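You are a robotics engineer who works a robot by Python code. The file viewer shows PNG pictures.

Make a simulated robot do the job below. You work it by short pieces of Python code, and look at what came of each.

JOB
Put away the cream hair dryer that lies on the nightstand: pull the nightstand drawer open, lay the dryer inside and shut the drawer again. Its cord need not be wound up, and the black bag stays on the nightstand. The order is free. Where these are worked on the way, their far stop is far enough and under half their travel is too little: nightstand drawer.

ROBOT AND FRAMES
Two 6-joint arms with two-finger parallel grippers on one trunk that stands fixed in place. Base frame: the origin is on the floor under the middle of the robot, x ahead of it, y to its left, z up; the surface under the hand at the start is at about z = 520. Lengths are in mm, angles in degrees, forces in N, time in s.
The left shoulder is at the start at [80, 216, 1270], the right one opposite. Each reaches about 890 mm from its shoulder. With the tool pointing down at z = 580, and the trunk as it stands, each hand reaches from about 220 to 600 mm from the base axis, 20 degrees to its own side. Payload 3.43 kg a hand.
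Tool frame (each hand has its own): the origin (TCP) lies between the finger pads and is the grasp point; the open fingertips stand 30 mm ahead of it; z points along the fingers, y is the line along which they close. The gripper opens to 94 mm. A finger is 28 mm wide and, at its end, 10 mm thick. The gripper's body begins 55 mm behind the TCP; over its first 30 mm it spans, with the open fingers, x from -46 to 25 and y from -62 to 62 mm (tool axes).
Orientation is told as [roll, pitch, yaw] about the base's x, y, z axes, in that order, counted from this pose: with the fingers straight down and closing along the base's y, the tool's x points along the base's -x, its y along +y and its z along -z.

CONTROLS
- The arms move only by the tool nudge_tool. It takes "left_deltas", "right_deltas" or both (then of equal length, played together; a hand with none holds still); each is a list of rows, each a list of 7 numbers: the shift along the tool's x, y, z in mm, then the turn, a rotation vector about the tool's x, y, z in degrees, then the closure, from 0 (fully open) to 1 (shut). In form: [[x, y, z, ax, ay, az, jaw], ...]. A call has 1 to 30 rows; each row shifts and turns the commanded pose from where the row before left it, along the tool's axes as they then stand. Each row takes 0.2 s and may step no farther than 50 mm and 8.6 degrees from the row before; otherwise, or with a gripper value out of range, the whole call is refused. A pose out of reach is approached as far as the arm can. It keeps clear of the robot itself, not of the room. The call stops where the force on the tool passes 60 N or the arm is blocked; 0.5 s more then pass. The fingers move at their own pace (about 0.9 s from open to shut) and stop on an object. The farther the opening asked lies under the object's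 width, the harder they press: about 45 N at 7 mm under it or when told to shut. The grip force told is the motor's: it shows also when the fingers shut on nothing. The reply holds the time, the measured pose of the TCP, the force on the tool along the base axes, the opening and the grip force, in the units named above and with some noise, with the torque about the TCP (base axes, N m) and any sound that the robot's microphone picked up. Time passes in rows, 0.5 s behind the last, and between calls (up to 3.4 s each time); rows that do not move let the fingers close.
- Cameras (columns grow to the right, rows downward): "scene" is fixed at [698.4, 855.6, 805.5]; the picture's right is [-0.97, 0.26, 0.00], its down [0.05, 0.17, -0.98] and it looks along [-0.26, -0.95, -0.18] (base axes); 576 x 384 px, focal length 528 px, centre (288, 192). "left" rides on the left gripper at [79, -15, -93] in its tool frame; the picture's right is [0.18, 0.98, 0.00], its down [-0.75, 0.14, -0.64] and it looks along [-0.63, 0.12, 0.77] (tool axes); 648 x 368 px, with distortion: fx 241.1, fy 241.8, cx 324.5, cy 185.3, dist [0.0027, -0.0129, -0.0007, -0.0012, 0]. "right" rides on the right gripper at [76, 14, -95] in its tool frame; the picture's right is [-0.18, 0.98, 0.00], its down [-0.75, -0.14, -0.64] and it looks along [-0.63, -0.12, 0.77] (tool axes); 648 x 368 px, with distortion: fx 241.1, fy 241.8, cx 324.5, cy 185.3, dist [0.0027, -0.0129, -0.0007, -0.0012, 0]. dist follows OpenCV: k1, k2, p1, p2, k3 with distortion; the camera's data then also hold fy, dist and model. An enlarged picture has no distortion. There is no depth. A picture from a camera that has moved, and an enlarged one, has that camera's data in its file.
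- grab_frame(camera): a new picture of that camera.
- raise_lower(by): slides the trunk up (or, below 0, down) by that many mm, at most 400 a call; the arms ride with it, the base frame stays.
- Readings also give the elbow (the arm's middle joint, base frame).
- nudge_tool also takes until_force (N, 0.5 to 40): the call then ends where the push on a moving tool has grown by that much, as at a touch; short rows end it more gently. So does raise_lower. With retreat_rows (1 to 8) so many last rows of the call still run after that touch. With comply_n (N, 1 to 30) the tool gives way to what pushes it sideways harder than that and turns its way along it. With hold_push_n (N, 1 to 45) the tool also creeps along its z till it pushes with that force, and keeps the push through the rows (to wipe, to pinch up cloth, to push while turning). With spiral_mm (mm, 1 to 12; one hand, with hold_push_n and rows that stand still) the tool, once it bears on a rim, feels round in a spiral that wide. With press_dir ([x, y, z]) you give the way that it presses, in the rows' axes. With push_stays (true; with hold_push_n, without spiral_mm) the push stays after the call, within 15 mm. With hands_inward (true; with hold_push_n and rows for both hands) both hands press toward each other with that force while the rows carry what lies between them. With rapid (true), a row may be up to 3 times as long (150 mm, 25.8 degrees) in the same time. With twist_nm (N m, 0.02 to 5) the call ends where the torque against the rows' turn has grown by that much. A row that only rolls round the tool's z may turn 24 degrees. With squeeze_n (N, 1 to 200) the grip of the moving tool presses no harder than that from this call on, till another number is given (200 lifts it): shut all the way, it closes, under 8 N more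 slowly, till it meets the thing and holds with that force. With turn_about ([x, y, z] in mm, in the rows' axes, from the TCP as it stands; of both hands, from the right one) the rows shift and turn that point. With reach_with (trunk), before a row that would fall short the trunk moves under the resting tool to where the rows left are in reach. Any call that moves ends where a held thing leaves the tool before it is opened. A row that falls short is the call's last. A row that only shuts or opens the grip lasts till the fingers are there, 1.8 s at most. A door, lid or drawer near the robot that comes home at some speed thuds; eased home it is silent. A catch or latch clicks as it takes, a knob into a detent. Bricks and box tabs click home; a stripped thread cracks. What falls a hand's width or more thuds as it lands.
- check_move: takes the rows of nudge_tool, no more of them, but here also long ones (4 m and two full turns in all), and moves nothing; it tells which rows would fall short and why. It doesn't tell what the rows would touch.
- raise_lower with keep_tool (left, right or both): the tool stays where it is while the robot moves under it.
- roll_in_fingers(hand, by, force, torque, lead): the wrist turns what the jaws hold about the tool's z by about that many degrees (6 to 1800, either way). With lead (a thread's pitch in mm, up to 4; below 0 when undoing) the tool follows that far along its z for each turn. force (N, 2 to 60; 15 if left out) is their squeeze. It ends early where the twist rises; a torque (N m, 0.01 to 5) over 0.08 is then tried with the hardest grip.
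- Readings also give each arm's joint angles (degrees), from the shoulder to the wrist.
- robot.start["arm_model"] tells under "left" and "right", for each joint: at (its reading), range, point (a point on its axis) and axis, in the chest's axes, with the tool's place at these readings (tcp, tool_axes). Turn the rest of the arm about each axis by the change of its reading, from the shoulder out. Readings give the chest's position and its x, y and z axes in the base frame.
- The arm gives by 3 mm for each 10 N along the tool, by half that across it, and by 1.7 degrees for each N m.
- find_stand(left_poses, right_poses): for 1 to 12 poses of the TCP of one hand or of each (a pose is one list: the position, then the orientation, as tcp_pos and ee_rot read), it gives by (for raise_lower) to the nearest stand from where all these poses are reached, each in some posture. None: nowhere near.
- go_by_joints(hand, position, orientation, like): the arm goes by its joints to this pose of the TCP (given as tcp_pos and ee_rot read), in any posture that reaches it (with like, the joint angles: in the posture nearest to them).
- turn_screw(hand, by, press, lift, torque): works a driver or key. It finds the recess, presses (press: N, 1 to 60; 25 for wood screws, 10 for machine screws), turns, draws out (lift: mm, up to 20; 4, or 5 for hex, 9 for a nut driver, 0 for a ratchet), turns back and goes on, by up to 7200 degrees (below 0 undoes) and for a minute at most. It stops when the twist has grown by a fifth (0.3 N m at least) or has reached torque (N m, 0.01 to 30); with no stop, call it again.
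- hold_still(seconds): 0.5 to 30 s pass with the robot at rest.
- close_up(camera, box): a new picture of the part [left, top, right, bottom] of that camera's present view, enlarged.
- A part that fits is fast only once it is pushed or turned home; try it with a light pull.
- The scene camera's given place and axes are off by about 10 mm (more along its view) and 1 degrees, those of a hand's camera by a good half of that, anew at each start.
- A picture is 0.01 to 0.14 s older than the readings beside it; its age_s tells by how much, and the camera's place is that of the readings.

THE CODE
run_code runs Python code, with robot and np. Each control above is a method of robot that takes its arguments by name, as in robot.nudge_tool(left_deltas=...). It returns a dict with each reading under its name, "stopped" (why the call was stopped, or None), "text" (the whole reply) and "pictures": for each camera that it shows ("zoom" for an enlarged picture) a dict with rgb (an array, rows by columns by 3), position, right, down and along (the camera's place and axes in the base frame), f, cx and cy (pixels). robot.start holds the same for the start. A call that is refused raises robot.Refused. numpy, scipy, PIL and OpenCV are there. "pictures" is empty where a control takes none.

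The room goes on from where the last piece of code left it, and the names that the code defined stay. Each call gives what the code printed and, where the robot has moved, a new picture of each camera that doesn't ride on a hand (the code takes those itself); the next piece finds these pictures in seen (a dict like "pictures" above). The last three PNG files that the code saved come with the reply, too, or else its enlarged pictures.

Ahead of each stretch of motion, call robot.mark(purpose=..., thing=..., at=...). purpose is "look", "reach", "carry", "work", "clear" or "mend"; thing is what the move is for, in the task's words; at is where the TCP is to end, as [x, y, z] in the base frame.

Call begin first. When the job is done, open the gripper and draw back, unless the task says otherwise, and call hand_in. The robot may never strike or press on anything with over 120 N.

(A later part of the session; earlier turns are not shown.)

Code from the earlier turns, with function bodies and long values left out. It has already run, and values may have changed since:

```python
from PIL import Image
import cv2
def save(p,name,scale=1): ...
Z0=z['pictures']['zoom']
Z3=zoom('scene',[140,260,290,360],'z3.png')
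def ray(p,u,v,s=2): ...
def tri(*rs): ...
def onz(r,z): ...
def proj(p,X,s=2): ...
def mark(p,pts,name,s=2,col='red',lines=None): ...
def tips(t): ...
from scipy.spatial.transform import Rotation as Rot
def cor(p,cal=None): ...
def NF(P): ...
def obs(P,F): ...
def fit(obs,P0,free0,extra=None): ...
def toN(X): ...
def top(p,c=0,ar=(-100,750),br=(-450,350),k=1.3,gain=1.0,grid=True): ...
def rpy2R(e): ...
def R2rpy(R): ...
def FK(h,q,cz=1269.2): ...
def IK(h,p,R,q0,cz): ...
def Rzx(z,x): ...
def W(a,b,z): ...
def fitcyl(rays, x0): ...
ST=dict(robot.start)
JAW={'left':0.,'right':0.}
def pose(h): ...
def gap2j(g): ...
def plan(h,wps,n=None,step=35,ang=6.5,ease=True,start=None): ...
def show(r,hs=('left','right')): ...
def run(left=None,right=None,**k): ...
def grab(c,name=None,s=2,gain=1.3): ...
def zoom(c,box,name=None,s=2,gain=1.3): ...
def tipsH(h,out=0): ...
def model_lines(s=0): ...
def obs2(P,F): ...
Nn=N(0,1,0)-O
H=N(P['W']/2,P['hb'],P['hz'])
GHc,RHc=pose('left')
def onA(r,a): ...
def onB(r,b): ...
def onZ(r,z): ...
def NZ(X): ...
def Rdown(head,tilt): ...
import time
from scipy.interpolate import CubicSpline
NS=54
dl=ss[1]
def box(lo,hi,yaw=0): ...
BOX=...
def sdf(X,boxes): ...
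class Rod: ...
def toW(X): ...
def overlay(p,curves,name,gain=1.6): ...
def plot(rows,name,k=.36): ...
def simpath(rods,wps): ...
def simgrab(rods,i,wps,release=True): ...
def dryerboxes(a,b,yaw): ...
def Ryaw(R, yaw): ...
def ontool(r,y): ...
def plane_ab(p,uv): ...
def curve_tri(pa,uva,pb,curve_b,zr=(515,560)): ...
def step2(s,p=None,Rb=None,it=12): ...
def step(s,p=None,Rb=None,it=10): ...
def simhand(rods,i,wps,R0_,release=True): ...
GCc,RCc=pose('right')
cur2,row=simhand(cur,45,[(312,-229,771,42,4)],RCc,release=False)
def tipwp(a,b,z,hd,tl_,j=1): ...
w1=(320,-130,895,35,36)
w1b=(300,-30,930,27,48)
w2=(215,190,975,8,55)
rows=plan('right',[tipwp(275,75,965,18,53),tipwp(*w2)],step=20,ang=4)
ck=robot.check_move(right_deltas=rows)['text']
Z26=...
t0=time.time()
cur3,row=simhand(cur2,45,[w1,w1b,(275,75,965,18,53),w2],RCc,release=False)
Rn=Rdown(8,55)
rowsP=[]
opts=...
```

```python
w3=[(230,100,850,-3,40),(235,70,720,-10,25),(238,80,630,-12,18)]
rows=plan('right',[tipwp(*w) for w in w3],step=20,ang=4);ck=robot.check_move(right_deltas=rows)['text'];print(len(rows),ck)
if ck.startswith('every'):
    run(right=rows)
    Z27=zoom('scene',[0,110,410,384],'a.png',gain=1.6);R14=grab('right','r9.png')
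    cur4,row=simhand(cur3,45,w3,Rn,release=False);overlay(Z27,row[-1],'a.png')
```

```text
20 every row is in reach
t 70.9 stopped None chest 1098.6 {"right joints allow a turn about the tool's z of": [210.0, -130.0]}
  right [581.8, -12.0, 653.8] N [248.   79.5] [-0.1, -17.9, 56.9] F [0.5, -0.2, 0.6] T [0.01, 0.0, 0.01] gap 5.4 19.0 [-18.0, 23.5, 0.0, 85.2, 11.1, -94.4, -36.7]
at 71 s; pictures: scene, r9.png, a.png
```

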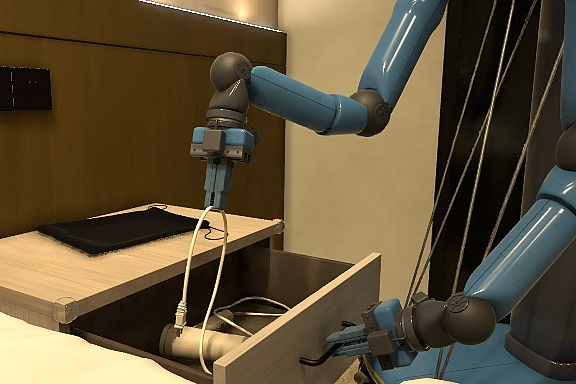

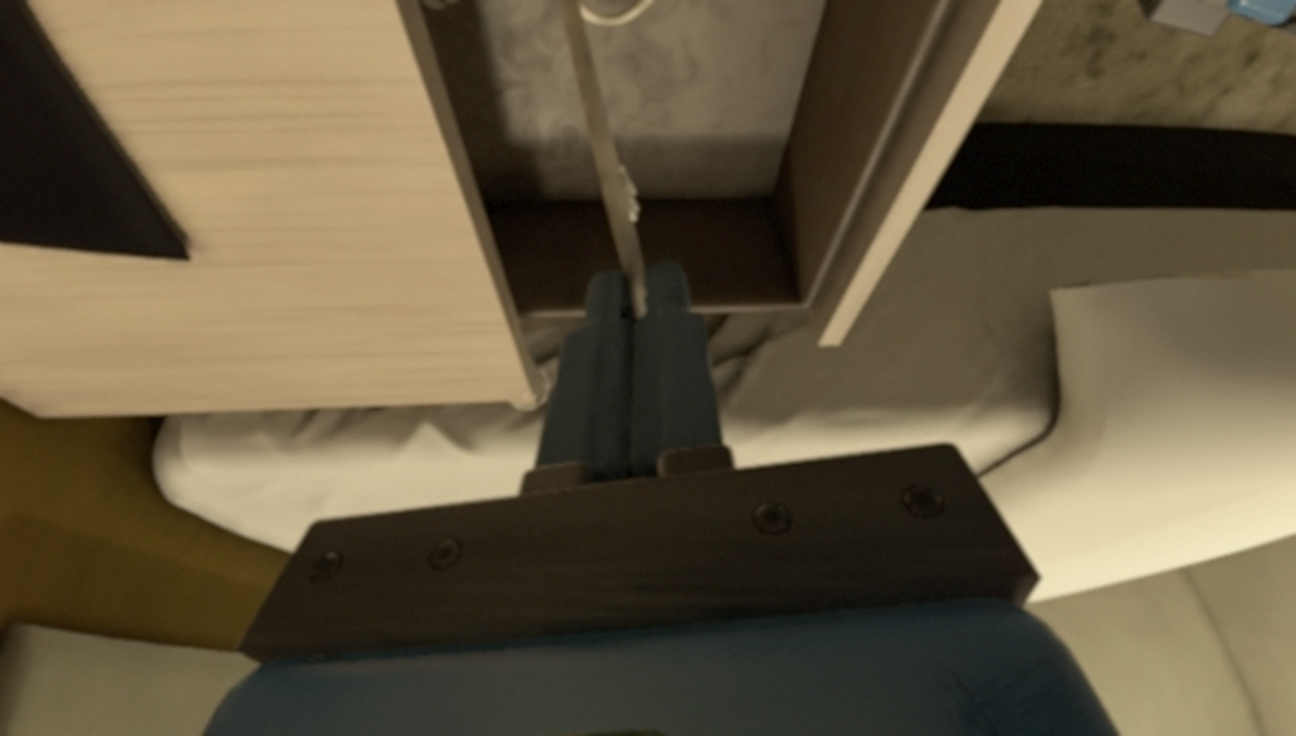

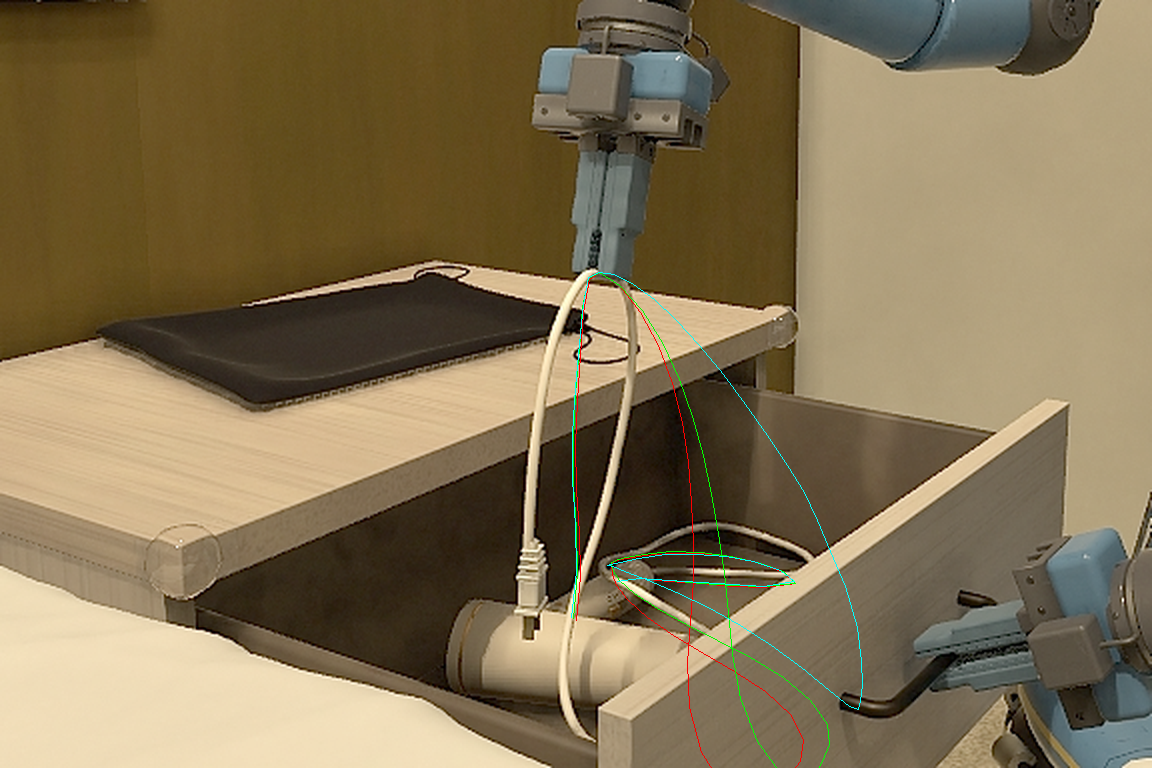

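```python
w4=[(245,125,545,-15,14),(280,105,465,-15,11),(295,97,420,-15,10)]
rows=plan('right',[tipwp(*w) for w in w4],step=16,ang=4);ck=robot.check_move(right_deltas=rows)['text'];print(len(rows),ck)
if ck.startswith('every'):
    run(right=rows)
    Z28=zoom('scene',[80,180,386,384],'a.png',gain=1.8);R15=grab('right','r9.png')
```

```text
16 every row is in reach
t 77.0 stopped None chest 1098.6 {"right joints allow a turn about the tool's z of": [210.0, -120.0]}
  right [534.4, -36.4, 447.2] N [298.8  95.8] [0.1, -9.8, 60.4] F [-0.4, 1.1, 0.3] T [-0.01, 0.01, -0.01] gap 5.4 18.2 [-18.7, 21.6, 0.0, 51.8, 7.2, -66.3, -44.2]
at 77 s; pictures: scene, a.png, r9.png
```

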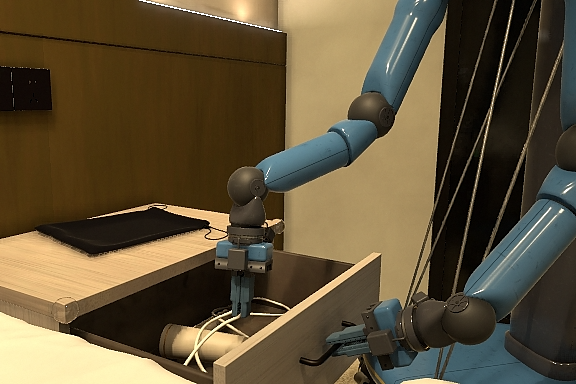

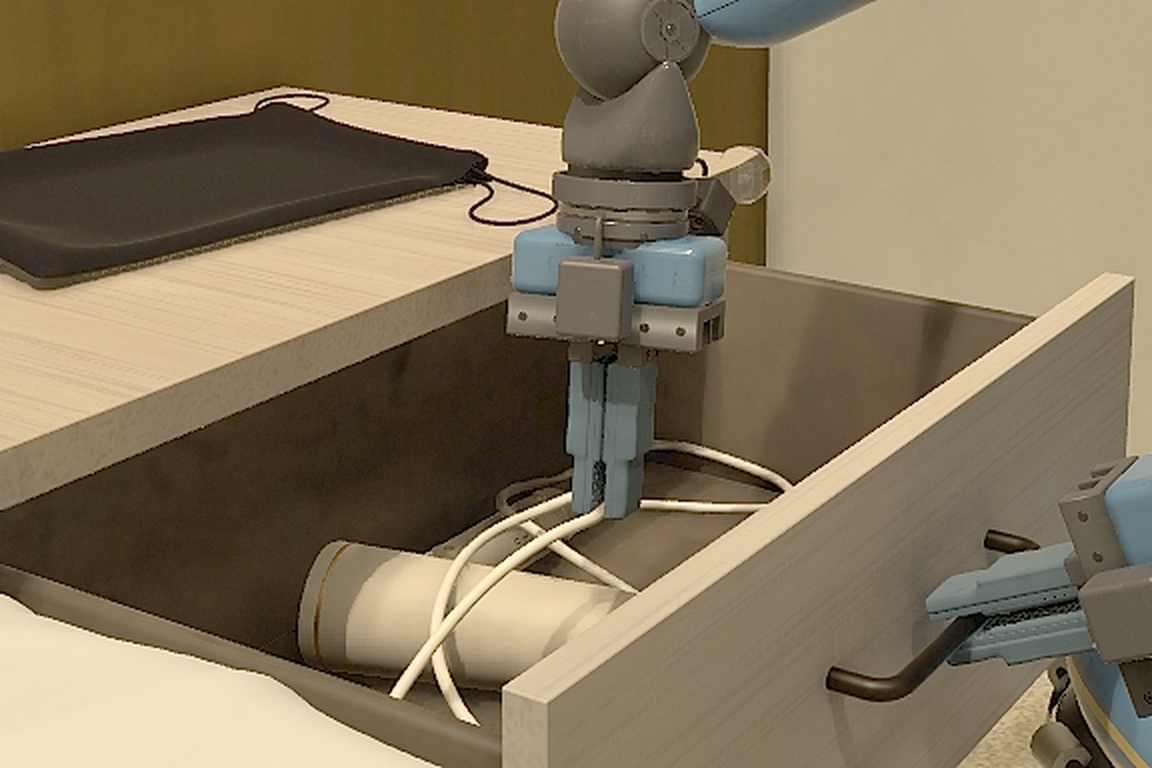

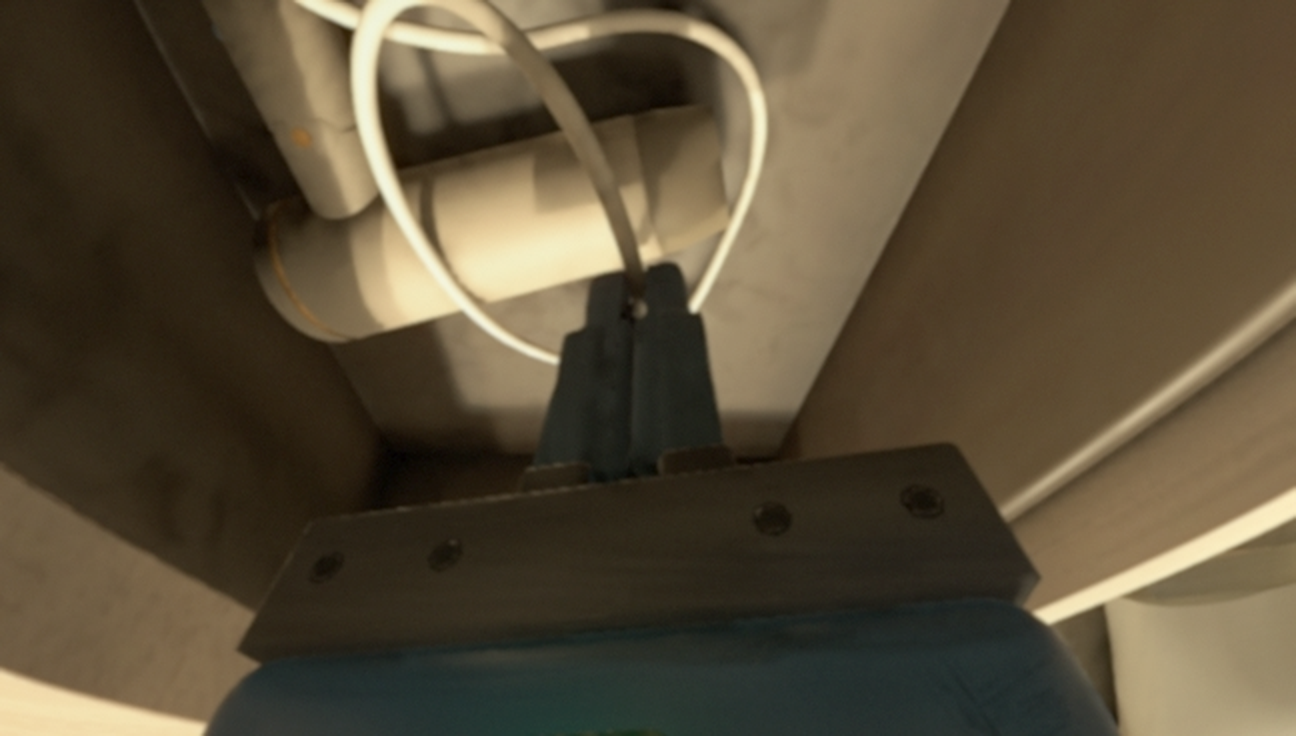

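```python
restR=W(360,60,700)
robot.mark(purpose='clear',thing="hair dryer's cord",at=[float(x) for x in restR])
run(right=[[0,0,0,0,0,0,gap2j(30)]],squeeze_n=200)
Z29=zoom('scene',[80,180,386,384],'a.png',gain=1.8);R16=grab('right','r9.png')
```

```text
t 82.2 stopped None chest 1098.6 {'left_mean force': [-0.21, -0.26, 0.6], 'right_mean force': [-0.03, 0.2, -0.05], "right joints allow a turn about the tool's z of": [210.0, -120.0]}
  right [533.3, -36.0, 448.4] N [299.3  96.9] [0.1, -9.8, 60.4] F [-0.6, 0.7, -0.3] T [0.01, -0.01, 0.0] gap 30.2 0.0 [-18.8, 21.5, 0.0, 51.9, 7.2, -66.2, -44.1]
at 82 s; pictures: scene, a.png, r9.png
```

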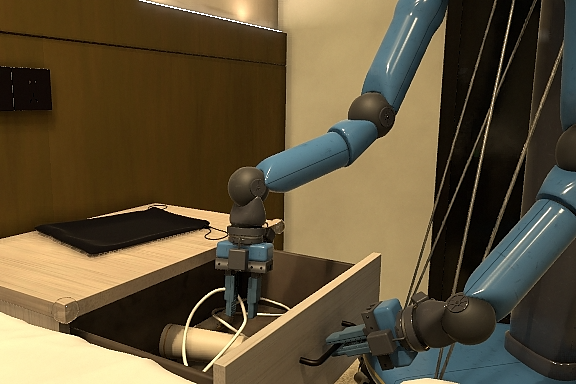

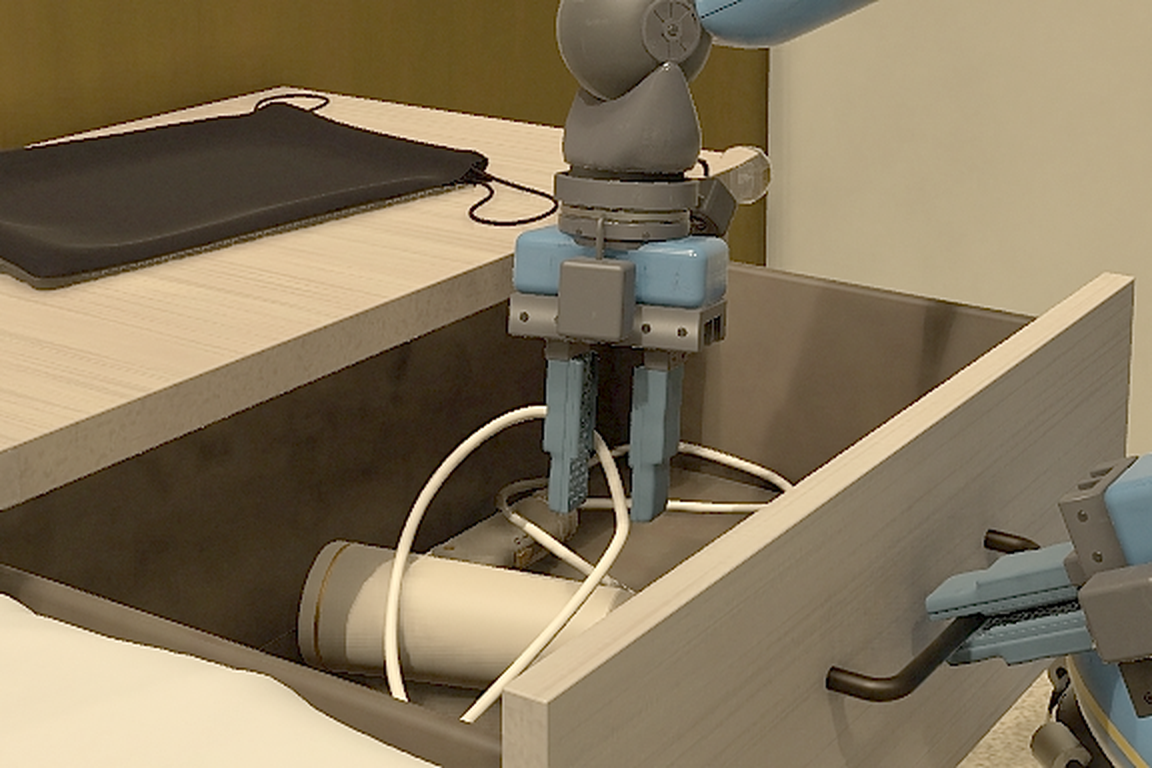

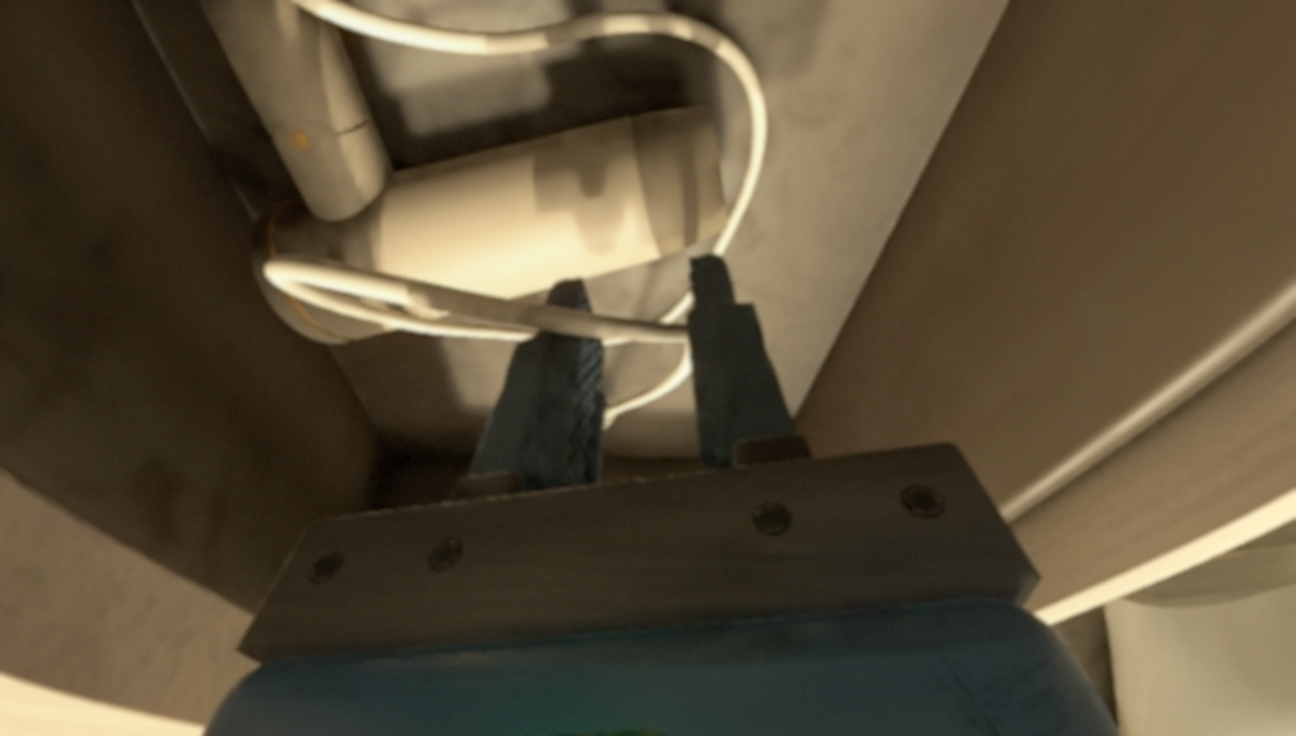

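```python
cA=cor(R16);cB=cor(Z29)
def poly(pts,n=200):
    pts=np.array(pts,float);t=np.r_[0,np.cumsum(np.linalg.norm(np.diff(pts,axis=0),axis=1))];return CubicSpline(t,pts)(np.linspace(0,t[-1],n))
up=poly([(402,698),(391,650),(397,575),(425,500),(470,445),(520,415),(550,412)]);dn=poly([(550,412),(597,437),(617,485),(621,530),(595,580),(540,645),(468,719)])
pts=[]
for uv,z in (((300,0),368),((400,35),355),((520,40),343),((640,24),333),((740,65),329),((758,140),328),((725,245),328),((670,320),329)): pts.append(onZ(ray(cA,*uv),z))
for uv,cv in (((520,335),up),((420,327),up),((330,303),up),((272,272),up),((400,290),up),((550,318),dn),((660,334),dn)):
    X,e=curve_tri(R16,uv,Z29,cv,zr=(326,480));pts.append(NZ(X));print(uv,NZ(X),round(e,1))
for uv,z in (((688,360),345),((655,397),333),((608,418),330)): pts.append(onZ(ray(cA,*uv),z))
pts=np.array(pts);print(np.c_[np.r_[0,np.cumsum(np.linalg.norm(np.diff(pts,axis=0),axis=1))],pts])
```

```text
(520, 335) [206.   41.1 346.1] 0.5
(420, 327) [242.    7.9 379.2] 0.4
(330, 303) [312.5  23.7 444.3] 0.2
(272, 272) [307.5   0.9 427.6] 1.9
(400, 290) [250.7  -1.6 365.8] 0.4
(550, 318) [313.5  74.8 447.9] 0.5
(660, 334) [293.4 103.7 431.4] 0.2
[[   0.   353.6    2.5  368. ]
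 [  25.9  343.2   22.3  355. ]
 [  62.4  341.    56.7  343. ]
 [ 104.   346.    96.7  333. ]
 [ 144.2  335.   135.2  329. ]
 [ 174.8  307.8  149.1  328. ]
 [ 226.8  255.8  145.4  328. ]
 [ 282.4  204.9  123.3  329. ]
 [ 366.3  206.    41.1  346.1]
 [ 425.4  242.     7.9  379.2]
 [ 522.6  312.5   23.7  444.3]
 [ 551.4  307.5    0.9  427.6]
 [ 635.3  250.7   -1.6  365.8]
 [ 763.7  313.5   74.8  447.9]
 [ 802.6  293.4  103.7  431.4]
 [ 941.7  188.9  134.6  345. ]
 [ 995.5  138.4  120.4  333. ]
 [1038.2  109.2   89.3  330. ]]
at 82 s; pictures: none, as the robot has not moved
```

```python
cv=np.array([[353,2,368],[341,57,343],[346,97,333],[335,135,329],[308,149,329],[256,145,329],[205,123,329],[190,85,333],[206,41,346],[242,8,379],[300,5,425],[325,40,458],[313,75,448],[293,104,431],[240,130,385],[189,135,345],[138,120,333],[109,89,330],[85,55,330]])
cvd=poly(cv,400);sc=np.r_[0,np.cumsum(np.linalg.norm(np.diff(cvd,axis=0),axis=1))];print(sc[-1])
tg={NS-k:np.array([np.interp(sc[-1]-k*dl,sc,cvd[:,j]) for j in range(3)]) for k in range(0,int(sc[-1]/dl),2)}
cur5=[r_.copy() for r_ in cur4];row=[[],[]]
for rd in cur5:
    rd.rpin=None;rd.boxes=BOX;Xs=rd.X();p0=rd.p.copy()
    for u in list(np.linspace(0,1,50))+[1]*10:
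        rd.pin=[(i-1,Xs[i]+(t-Xs[i])*u) for i,t in tg.items()];rd.step(p0+(np.array([432,-25,346])-p0)*u,Rot.from_euler('z',55+8*u,degrees=True))
    row[0].append(rd.X());rd.pin=None;rd.boxes=BOX+dryerboxes(275,35,63)
    for _ in range(60): rd.step()
    row[1].append(rd.X());print(rd.X()[rd.X()[:,2].argmax()])
plot([row],'b.png',k=.6)
```

```text
928.3820692602347
[277.9   8.3 384.3]
[284.2  19.9 383.7]
[268.   18.8 384.2]
at 82 s; pictures: b.png
```

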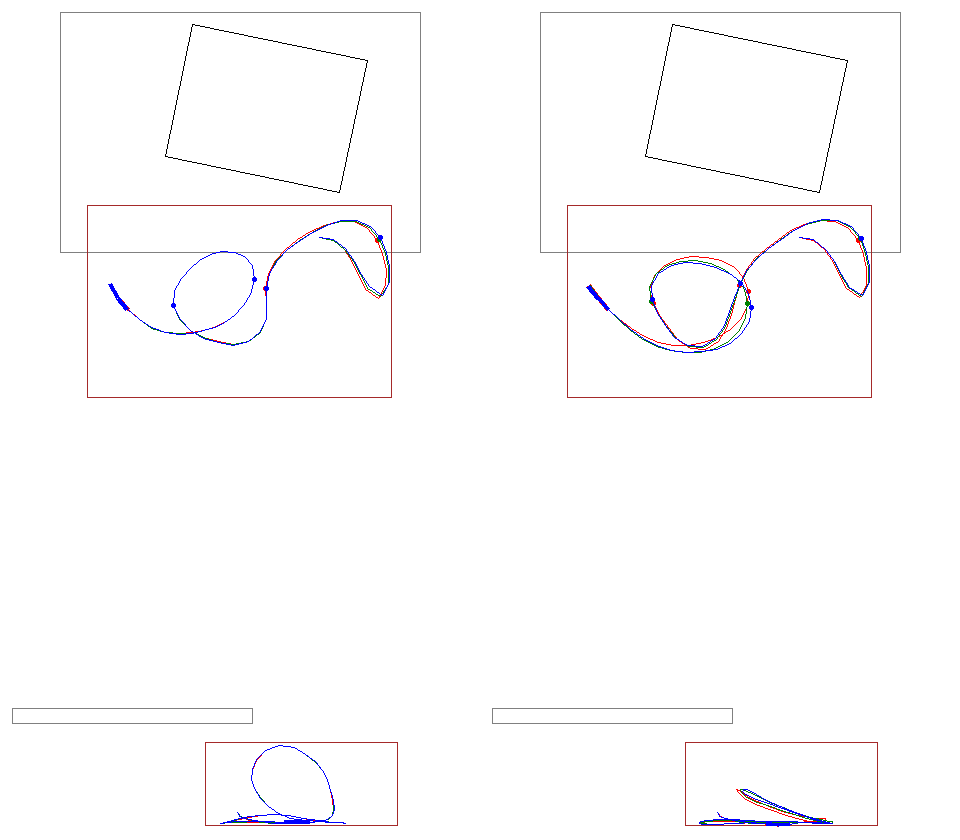

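```python
p,R=pose('right');restR=W(440,80,690)
rows=plan('right',[(p-R[:,2]*55,R,gap2j(30))],n=5,ease=False)
rows+=plan('right',[(p-R[:,2]*130,R,gap2j(50)),(restR,Rdown(0,6),0)],step=30,start=(p-R[:,2]*55,R))
ck=robot.check_move(right_deltas=rows)['text'];print(len(rows),ck)
if ck.startswith('every'):
    robot.mark(purpose='clear',thing="hair dryer's cord",at=[float(x) for x in restR])
    run(right=rows)
    Z30=zoom('scene',[80,180,386,384],'a.png',gain=1.8);R17=grab('right','r9.png')
```

```text
15 right hand would fall short: row 14, 15 (row 14: joint 5 at its end (1 is at the shoulder); short by 19.0 mm and 2.0 degrees; the last pose is in reach with the trunk moved by 50.0 mm; with reach_with the robot looks for a place from which the rows are in reach)
at 82 s; pictures: scene
```

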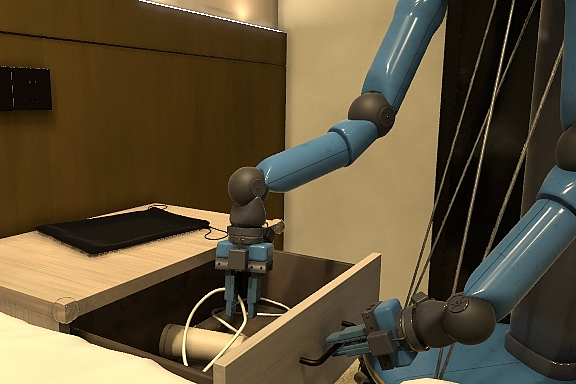

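```python
restR=W(460,50,745)
rows=plan('right',[(p-R[:,2]*55,R,gap2j(30))],n=5,ease=False)
rows+=plan('right',[(p-R[:,2]*130,R,gap2j(50)),(restR,Rdown(10,22),0)],step=30,start=(p-R[:,2]*55,R))
ck=robot.check_move(right_deltas=rows)['text'];print(len(rows),ck)
if ck.startswith('every'):
    robot.mark(purpose='clear',thing="hair dryer's cord",at=[float(x) for x in restR])
    run(right=rows)
    Z30=zoom('scene',[80,180,386,384],'a.png',gain=1.8);R17=grab('right','r9.png')
```

```text
16 every row is in reach
t 85.8 stopped None chest 1098.6 {"right joints allow a turn about the tool's z of": [200.0, -140.0]}
  right [453.6, -184.0, 743.6] N [460.3  48.8] [0.3, -22.3, 34.8] F [0.7, 0.6, -0.8] T [0.01, -0.02, 0.01] gap 93.7 0.0 [2.6, 3.1, 0.0, 130.9, 15.0, -115.4, -28.7]
at 86 s; pictures: scene, a.png, r9.png
```

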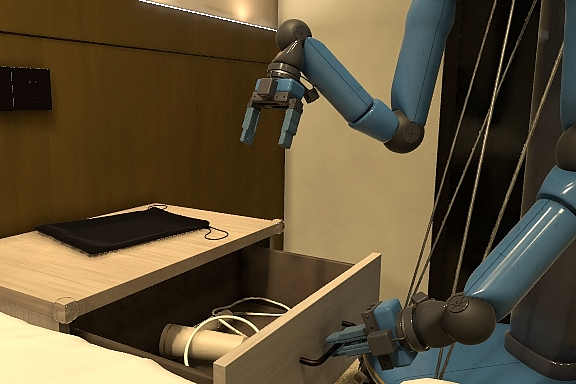

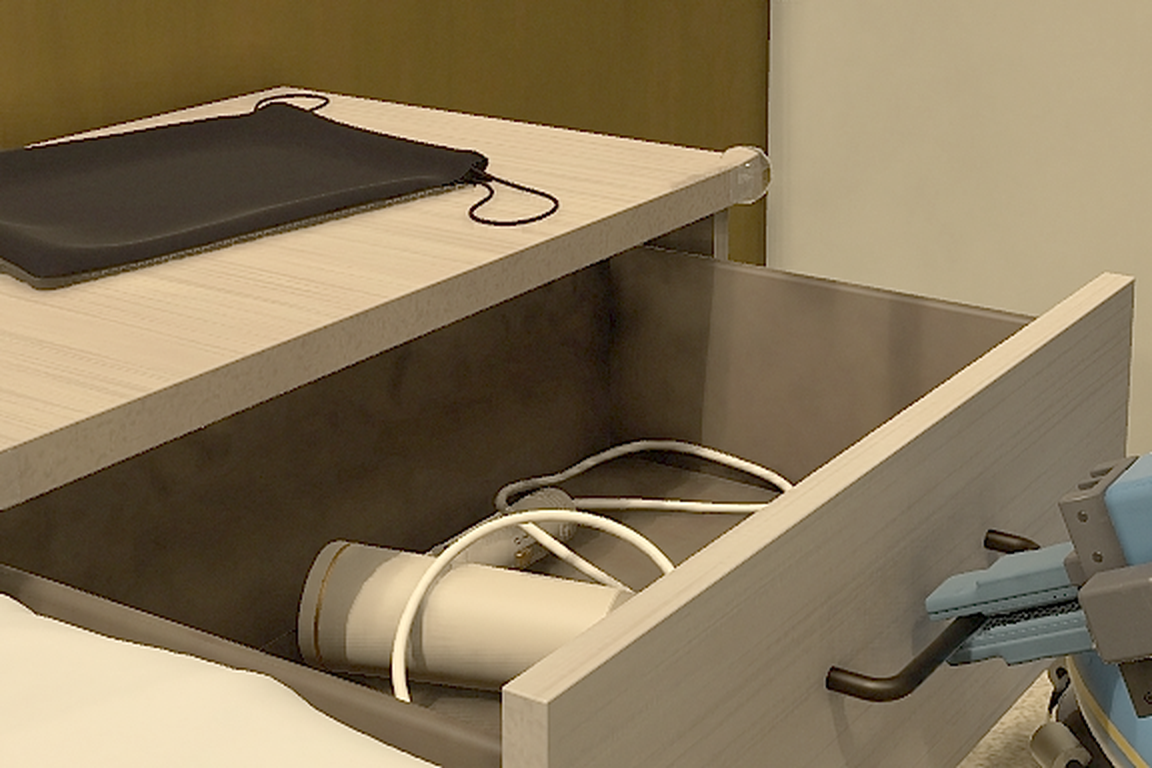

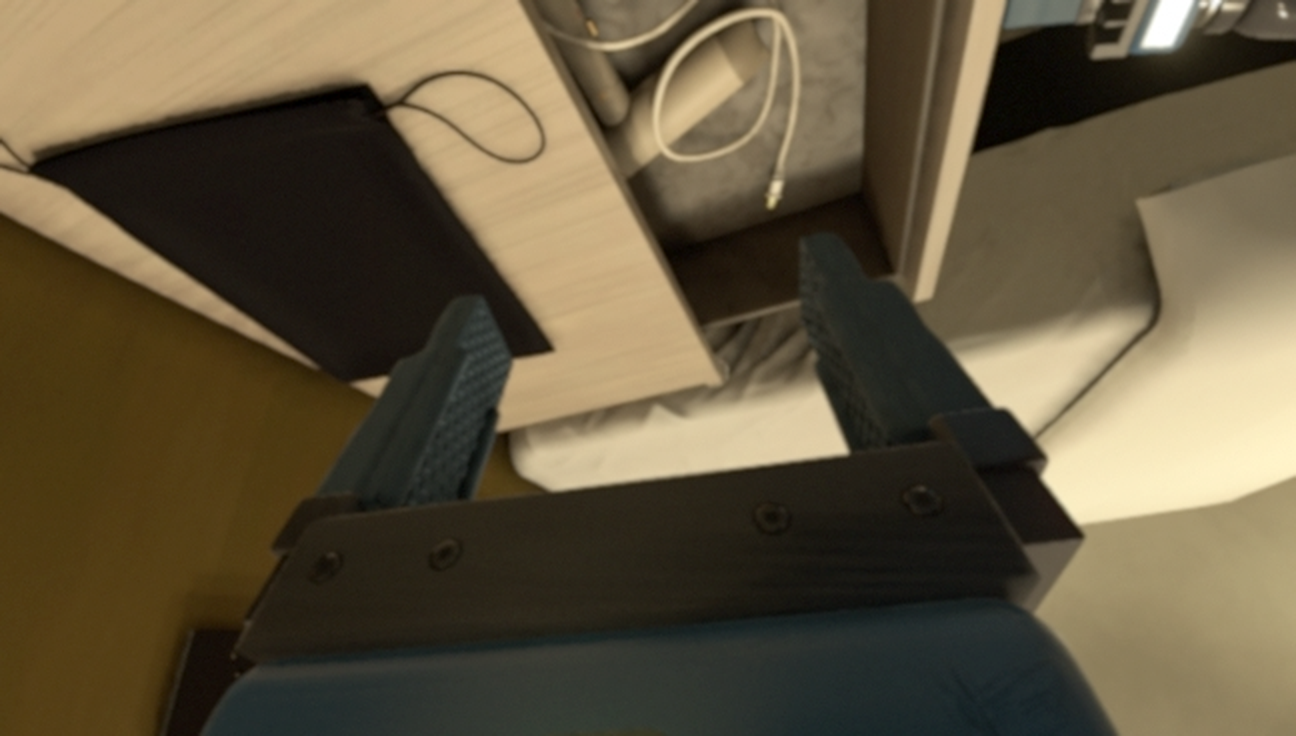

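```python
robot.mark(purpose='work',thing='nightstand drawer',at=[float(x) for x in GHc])
r=show(robot.raise_lower(by=-125,keep_tool='left'))
p,R=pose('left');D=(p-GHc)@Nn;dirn=(GHc-p)/np.linalg.norm(GHc-p);print(D)
prof=np.array([3,7,12,16]+[19]*10+[16,12,8,5.]);prof*=(D-14)/prof.sum()
rows=[[*map(float,R.T@dirn*d),0,0,0,1.] for d in prof]
ck=robot.check_move(left_deltas=rows+[[*map(float,R.T@dirn*22),0,0,0,1.]])['text'];print(ck)
if ck.startswith('every') and not r['stopped']:
    r=run(rows,comply_n=8)
    if not r['stopped'] and np.linalg.norm(ST['left_contact_force'])<15:
        R=pose('left')[1]
        r=run([[*map(float,R.T@dirn*2.5),0,0,0,1.]]*9,until_force=9)
    print('left open',(pose('left')[0]-GHc)@Nn)
    Z31=zoom('scene',[150,255,285,345]);mark(cor(Z31),[H],'a.png',lines=model_lines())
```

```text
t 88.3 stopped None chest 975.4 {}
  left [386.3, 108.5, 417.3] N [300.8 303. ] [-65.3, 0.2, 45.0] F [-0.4, 0.8, 0.5] T [-0.08, 0.07, -0.31] gap 9.6 45.0 [7.9, -24.6, 0.0, 97.7, 71.6, -49.9, -1.5]
  right [455.0, -183.4, 618.9] N [458.9  48.2] [0.2, -22.1, 34.9] F [0.6, 0.6, -0.2] T [0.0, 0.0, -0.01] gap 93.7 0.0 [2.5, 3.2, 0.0, 130.6, 14.8, -115.2, -28.8]
280.0119354283107
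every row is in reach
t 92.3 stopped None chest 975.3 {"left joints allow a turn about the tool's z of": [200.0, -150.0]}
  left [572.7, -80.2, 417.6] N [302.7  37.8] [-64.9, -0.2, 46.1] F [-0.9, 2.2, -3.6] T [0.14, 0.11, -0.11] gap 9.6 44.4 [-25.0, 10.1, 0.0, 64.3, 58.7, -20.0, 24.4]
t 94.5 stopped stopped in row 9 (left hand): the force on the tool changed by as much as was asked; the commanded pose now lies on the row's line, as far along as the tool got chest 975.4 {"left joints allow a turn about the tool's z of": [190.0, -150.0], 'heard': 'thud', 'stopped in row 9 (left hand)': "the force on the tool changed by as much as was asked; the commanded pose now lies on the row's line, as far along as the tool got"}
  left [583.6, -89.7, 416.4] N [301.8  23.3] [-64.9, -0.3, 46.3] F [-1.6, 5.1, 0.2] T [0.07, -0.03, -0.22] gap 9.6 45.3 [-25.8, 12.6, 0.0, 60.9, 59.3, -18.6, 23.9]
left open 0.3523146405686704
at 95 s; pictures: scene, a.png
```

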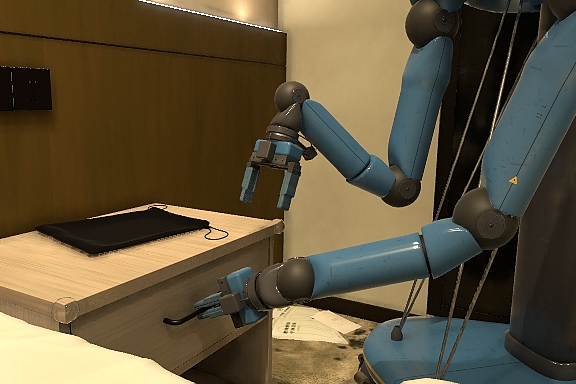

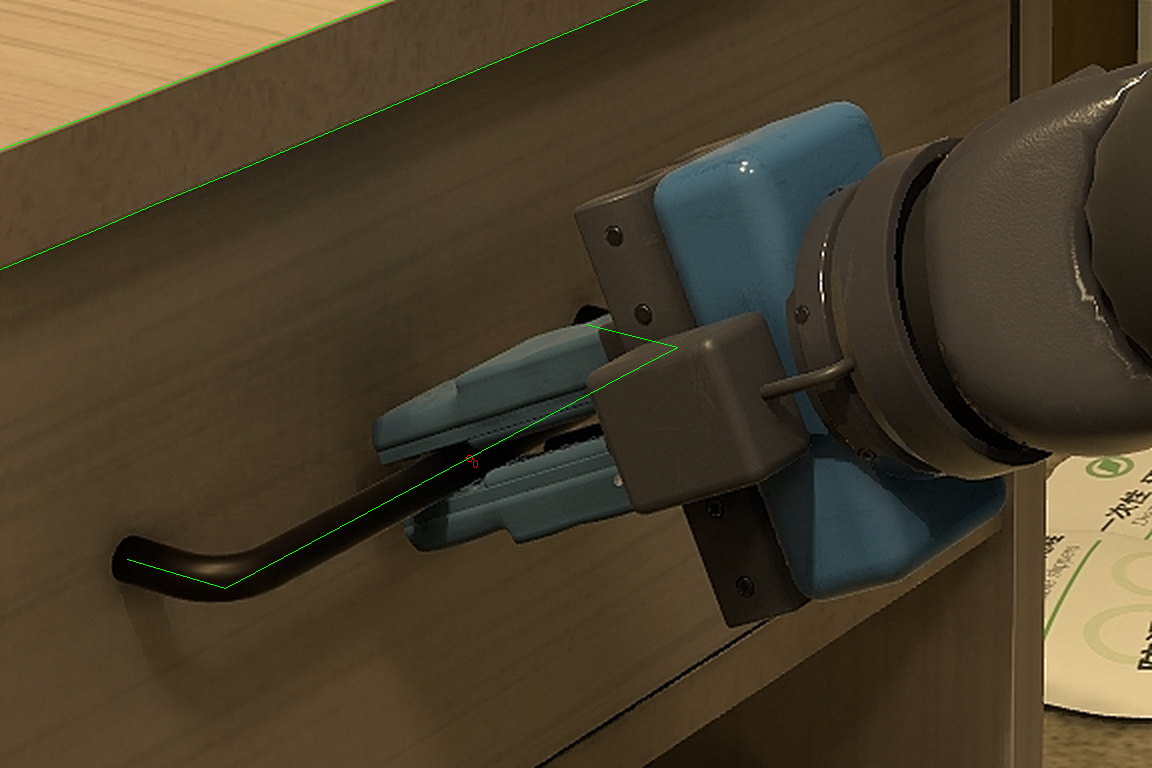

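```python
p,R=pose('left');end=p-R[:,2]*140
robot.mark(purpose='clear',thing='nightstand drawer handle',at=[float(x) for x in end])
JAW['left']=gap2j(26)
rows=[[0,0,0,0,0,0,gap2j(26)]]+plan('left',[(p-R[:,2]*35,R,gap2j(26)),(end,R,0)],step=25)
r=run(rows)
Z32=zoom('scene',[0,170,300,370],'a.png');Z33=zoom('scene',[140,260,290,360])
Image.fromarray(np.clip(np.abs(Z32['rgb'].astype(int)-Z0['rgb'])*3,0,255).astype(np.uint8)).resize((1152,768)).save('b.png')
g=lambda p:p['rgb'][100:260,70:230].mean(2).astype(np.float32)
print('handle shift px',cv2.phaseCorrelate(g(Z3),g(Z33)))
L9=grab('left','c.png')
```

```text
t 97.8 stopped None chest 975.4 {"left joints allow a turn about the tool's z of": [210.0, -130.0]}
  left [491.1, -3.9, 477.4] N [306.3 149.4] [-65.3, -0.5, 46.5] F [0.4, 0.6, 0.1] T [0.03, 0.0, 0.03] gap 94.1 0.1 [-18.3, -9.9, 0.0, 97.6, 44.9, -33.0, 38.6]
handle shift px ((-0.031151186306502154, 0.015503837252595076), 0.9388683193922043)
at 98 s; pictures: scene, a.png, b.png, c.png
```

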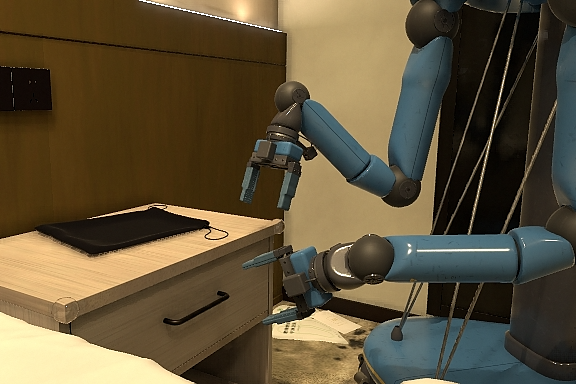

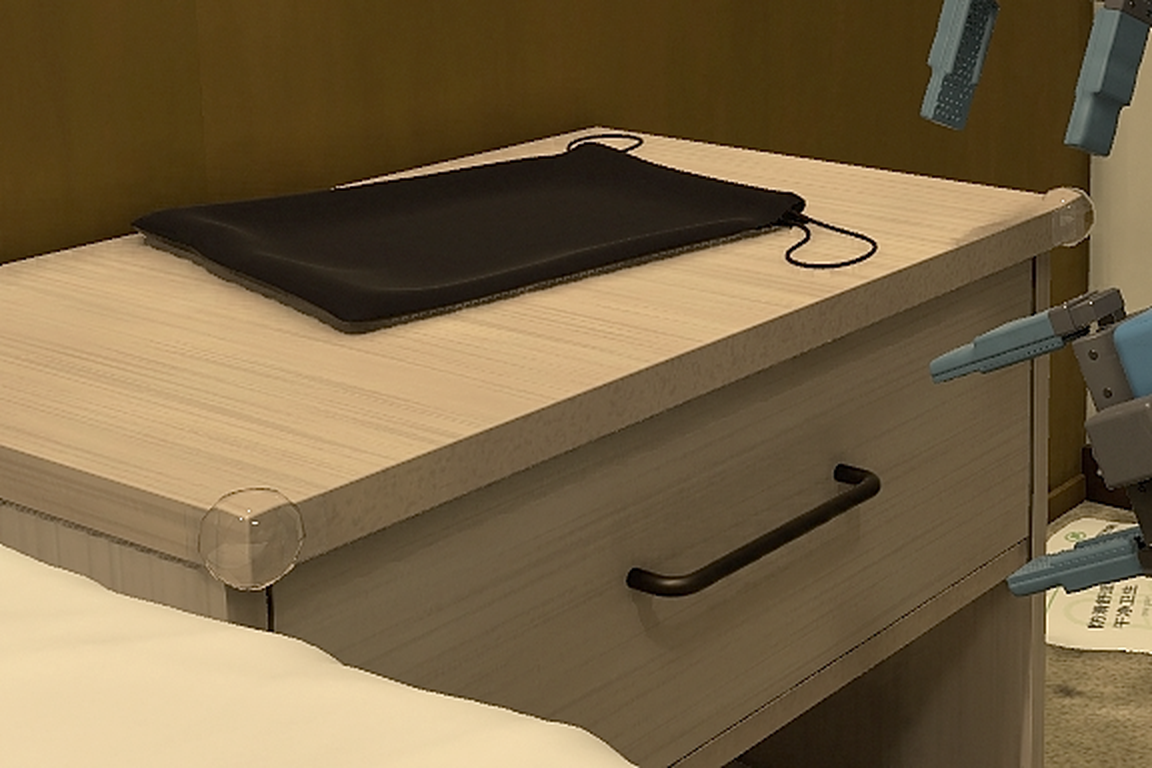

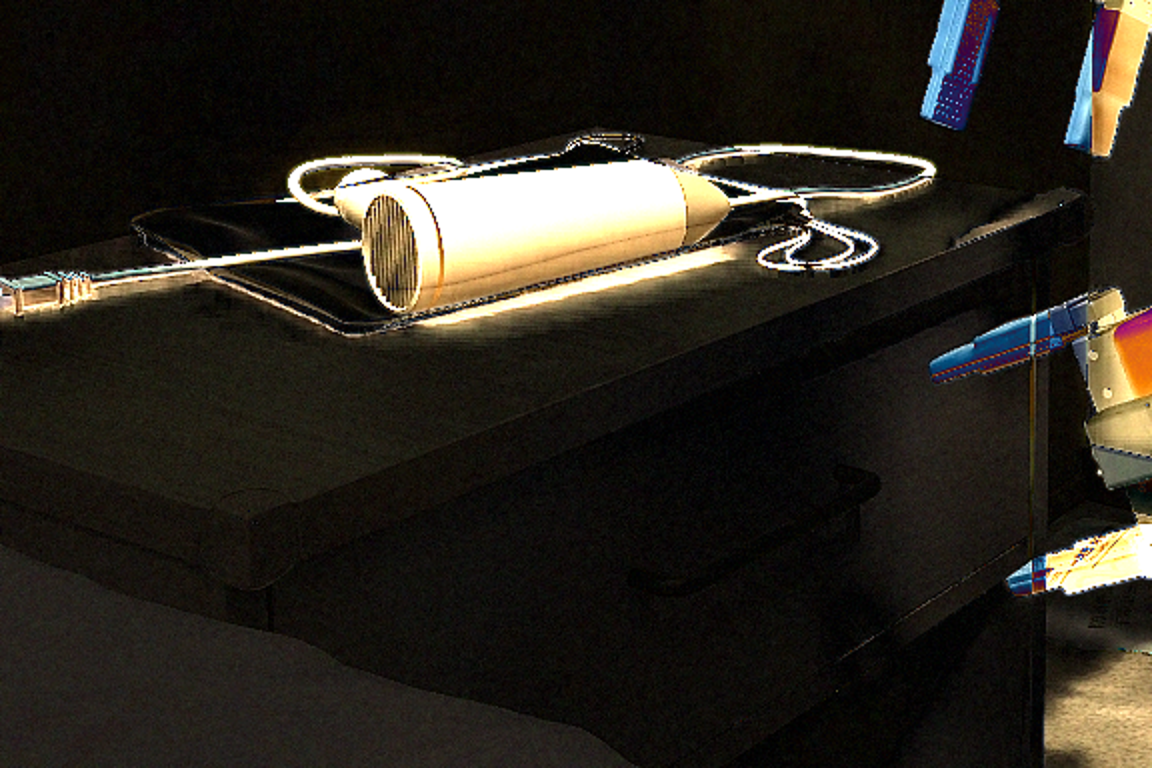

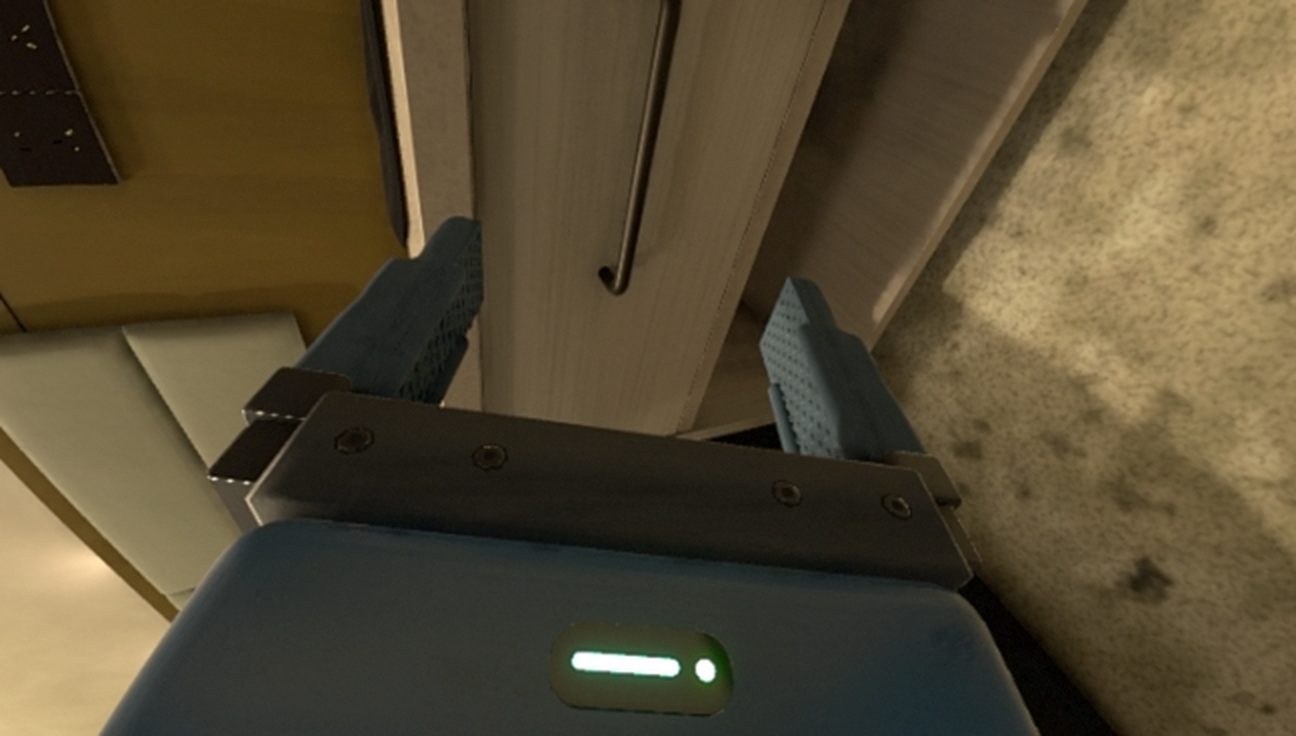

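Request:
hand_in()

```text
Handed in.
```

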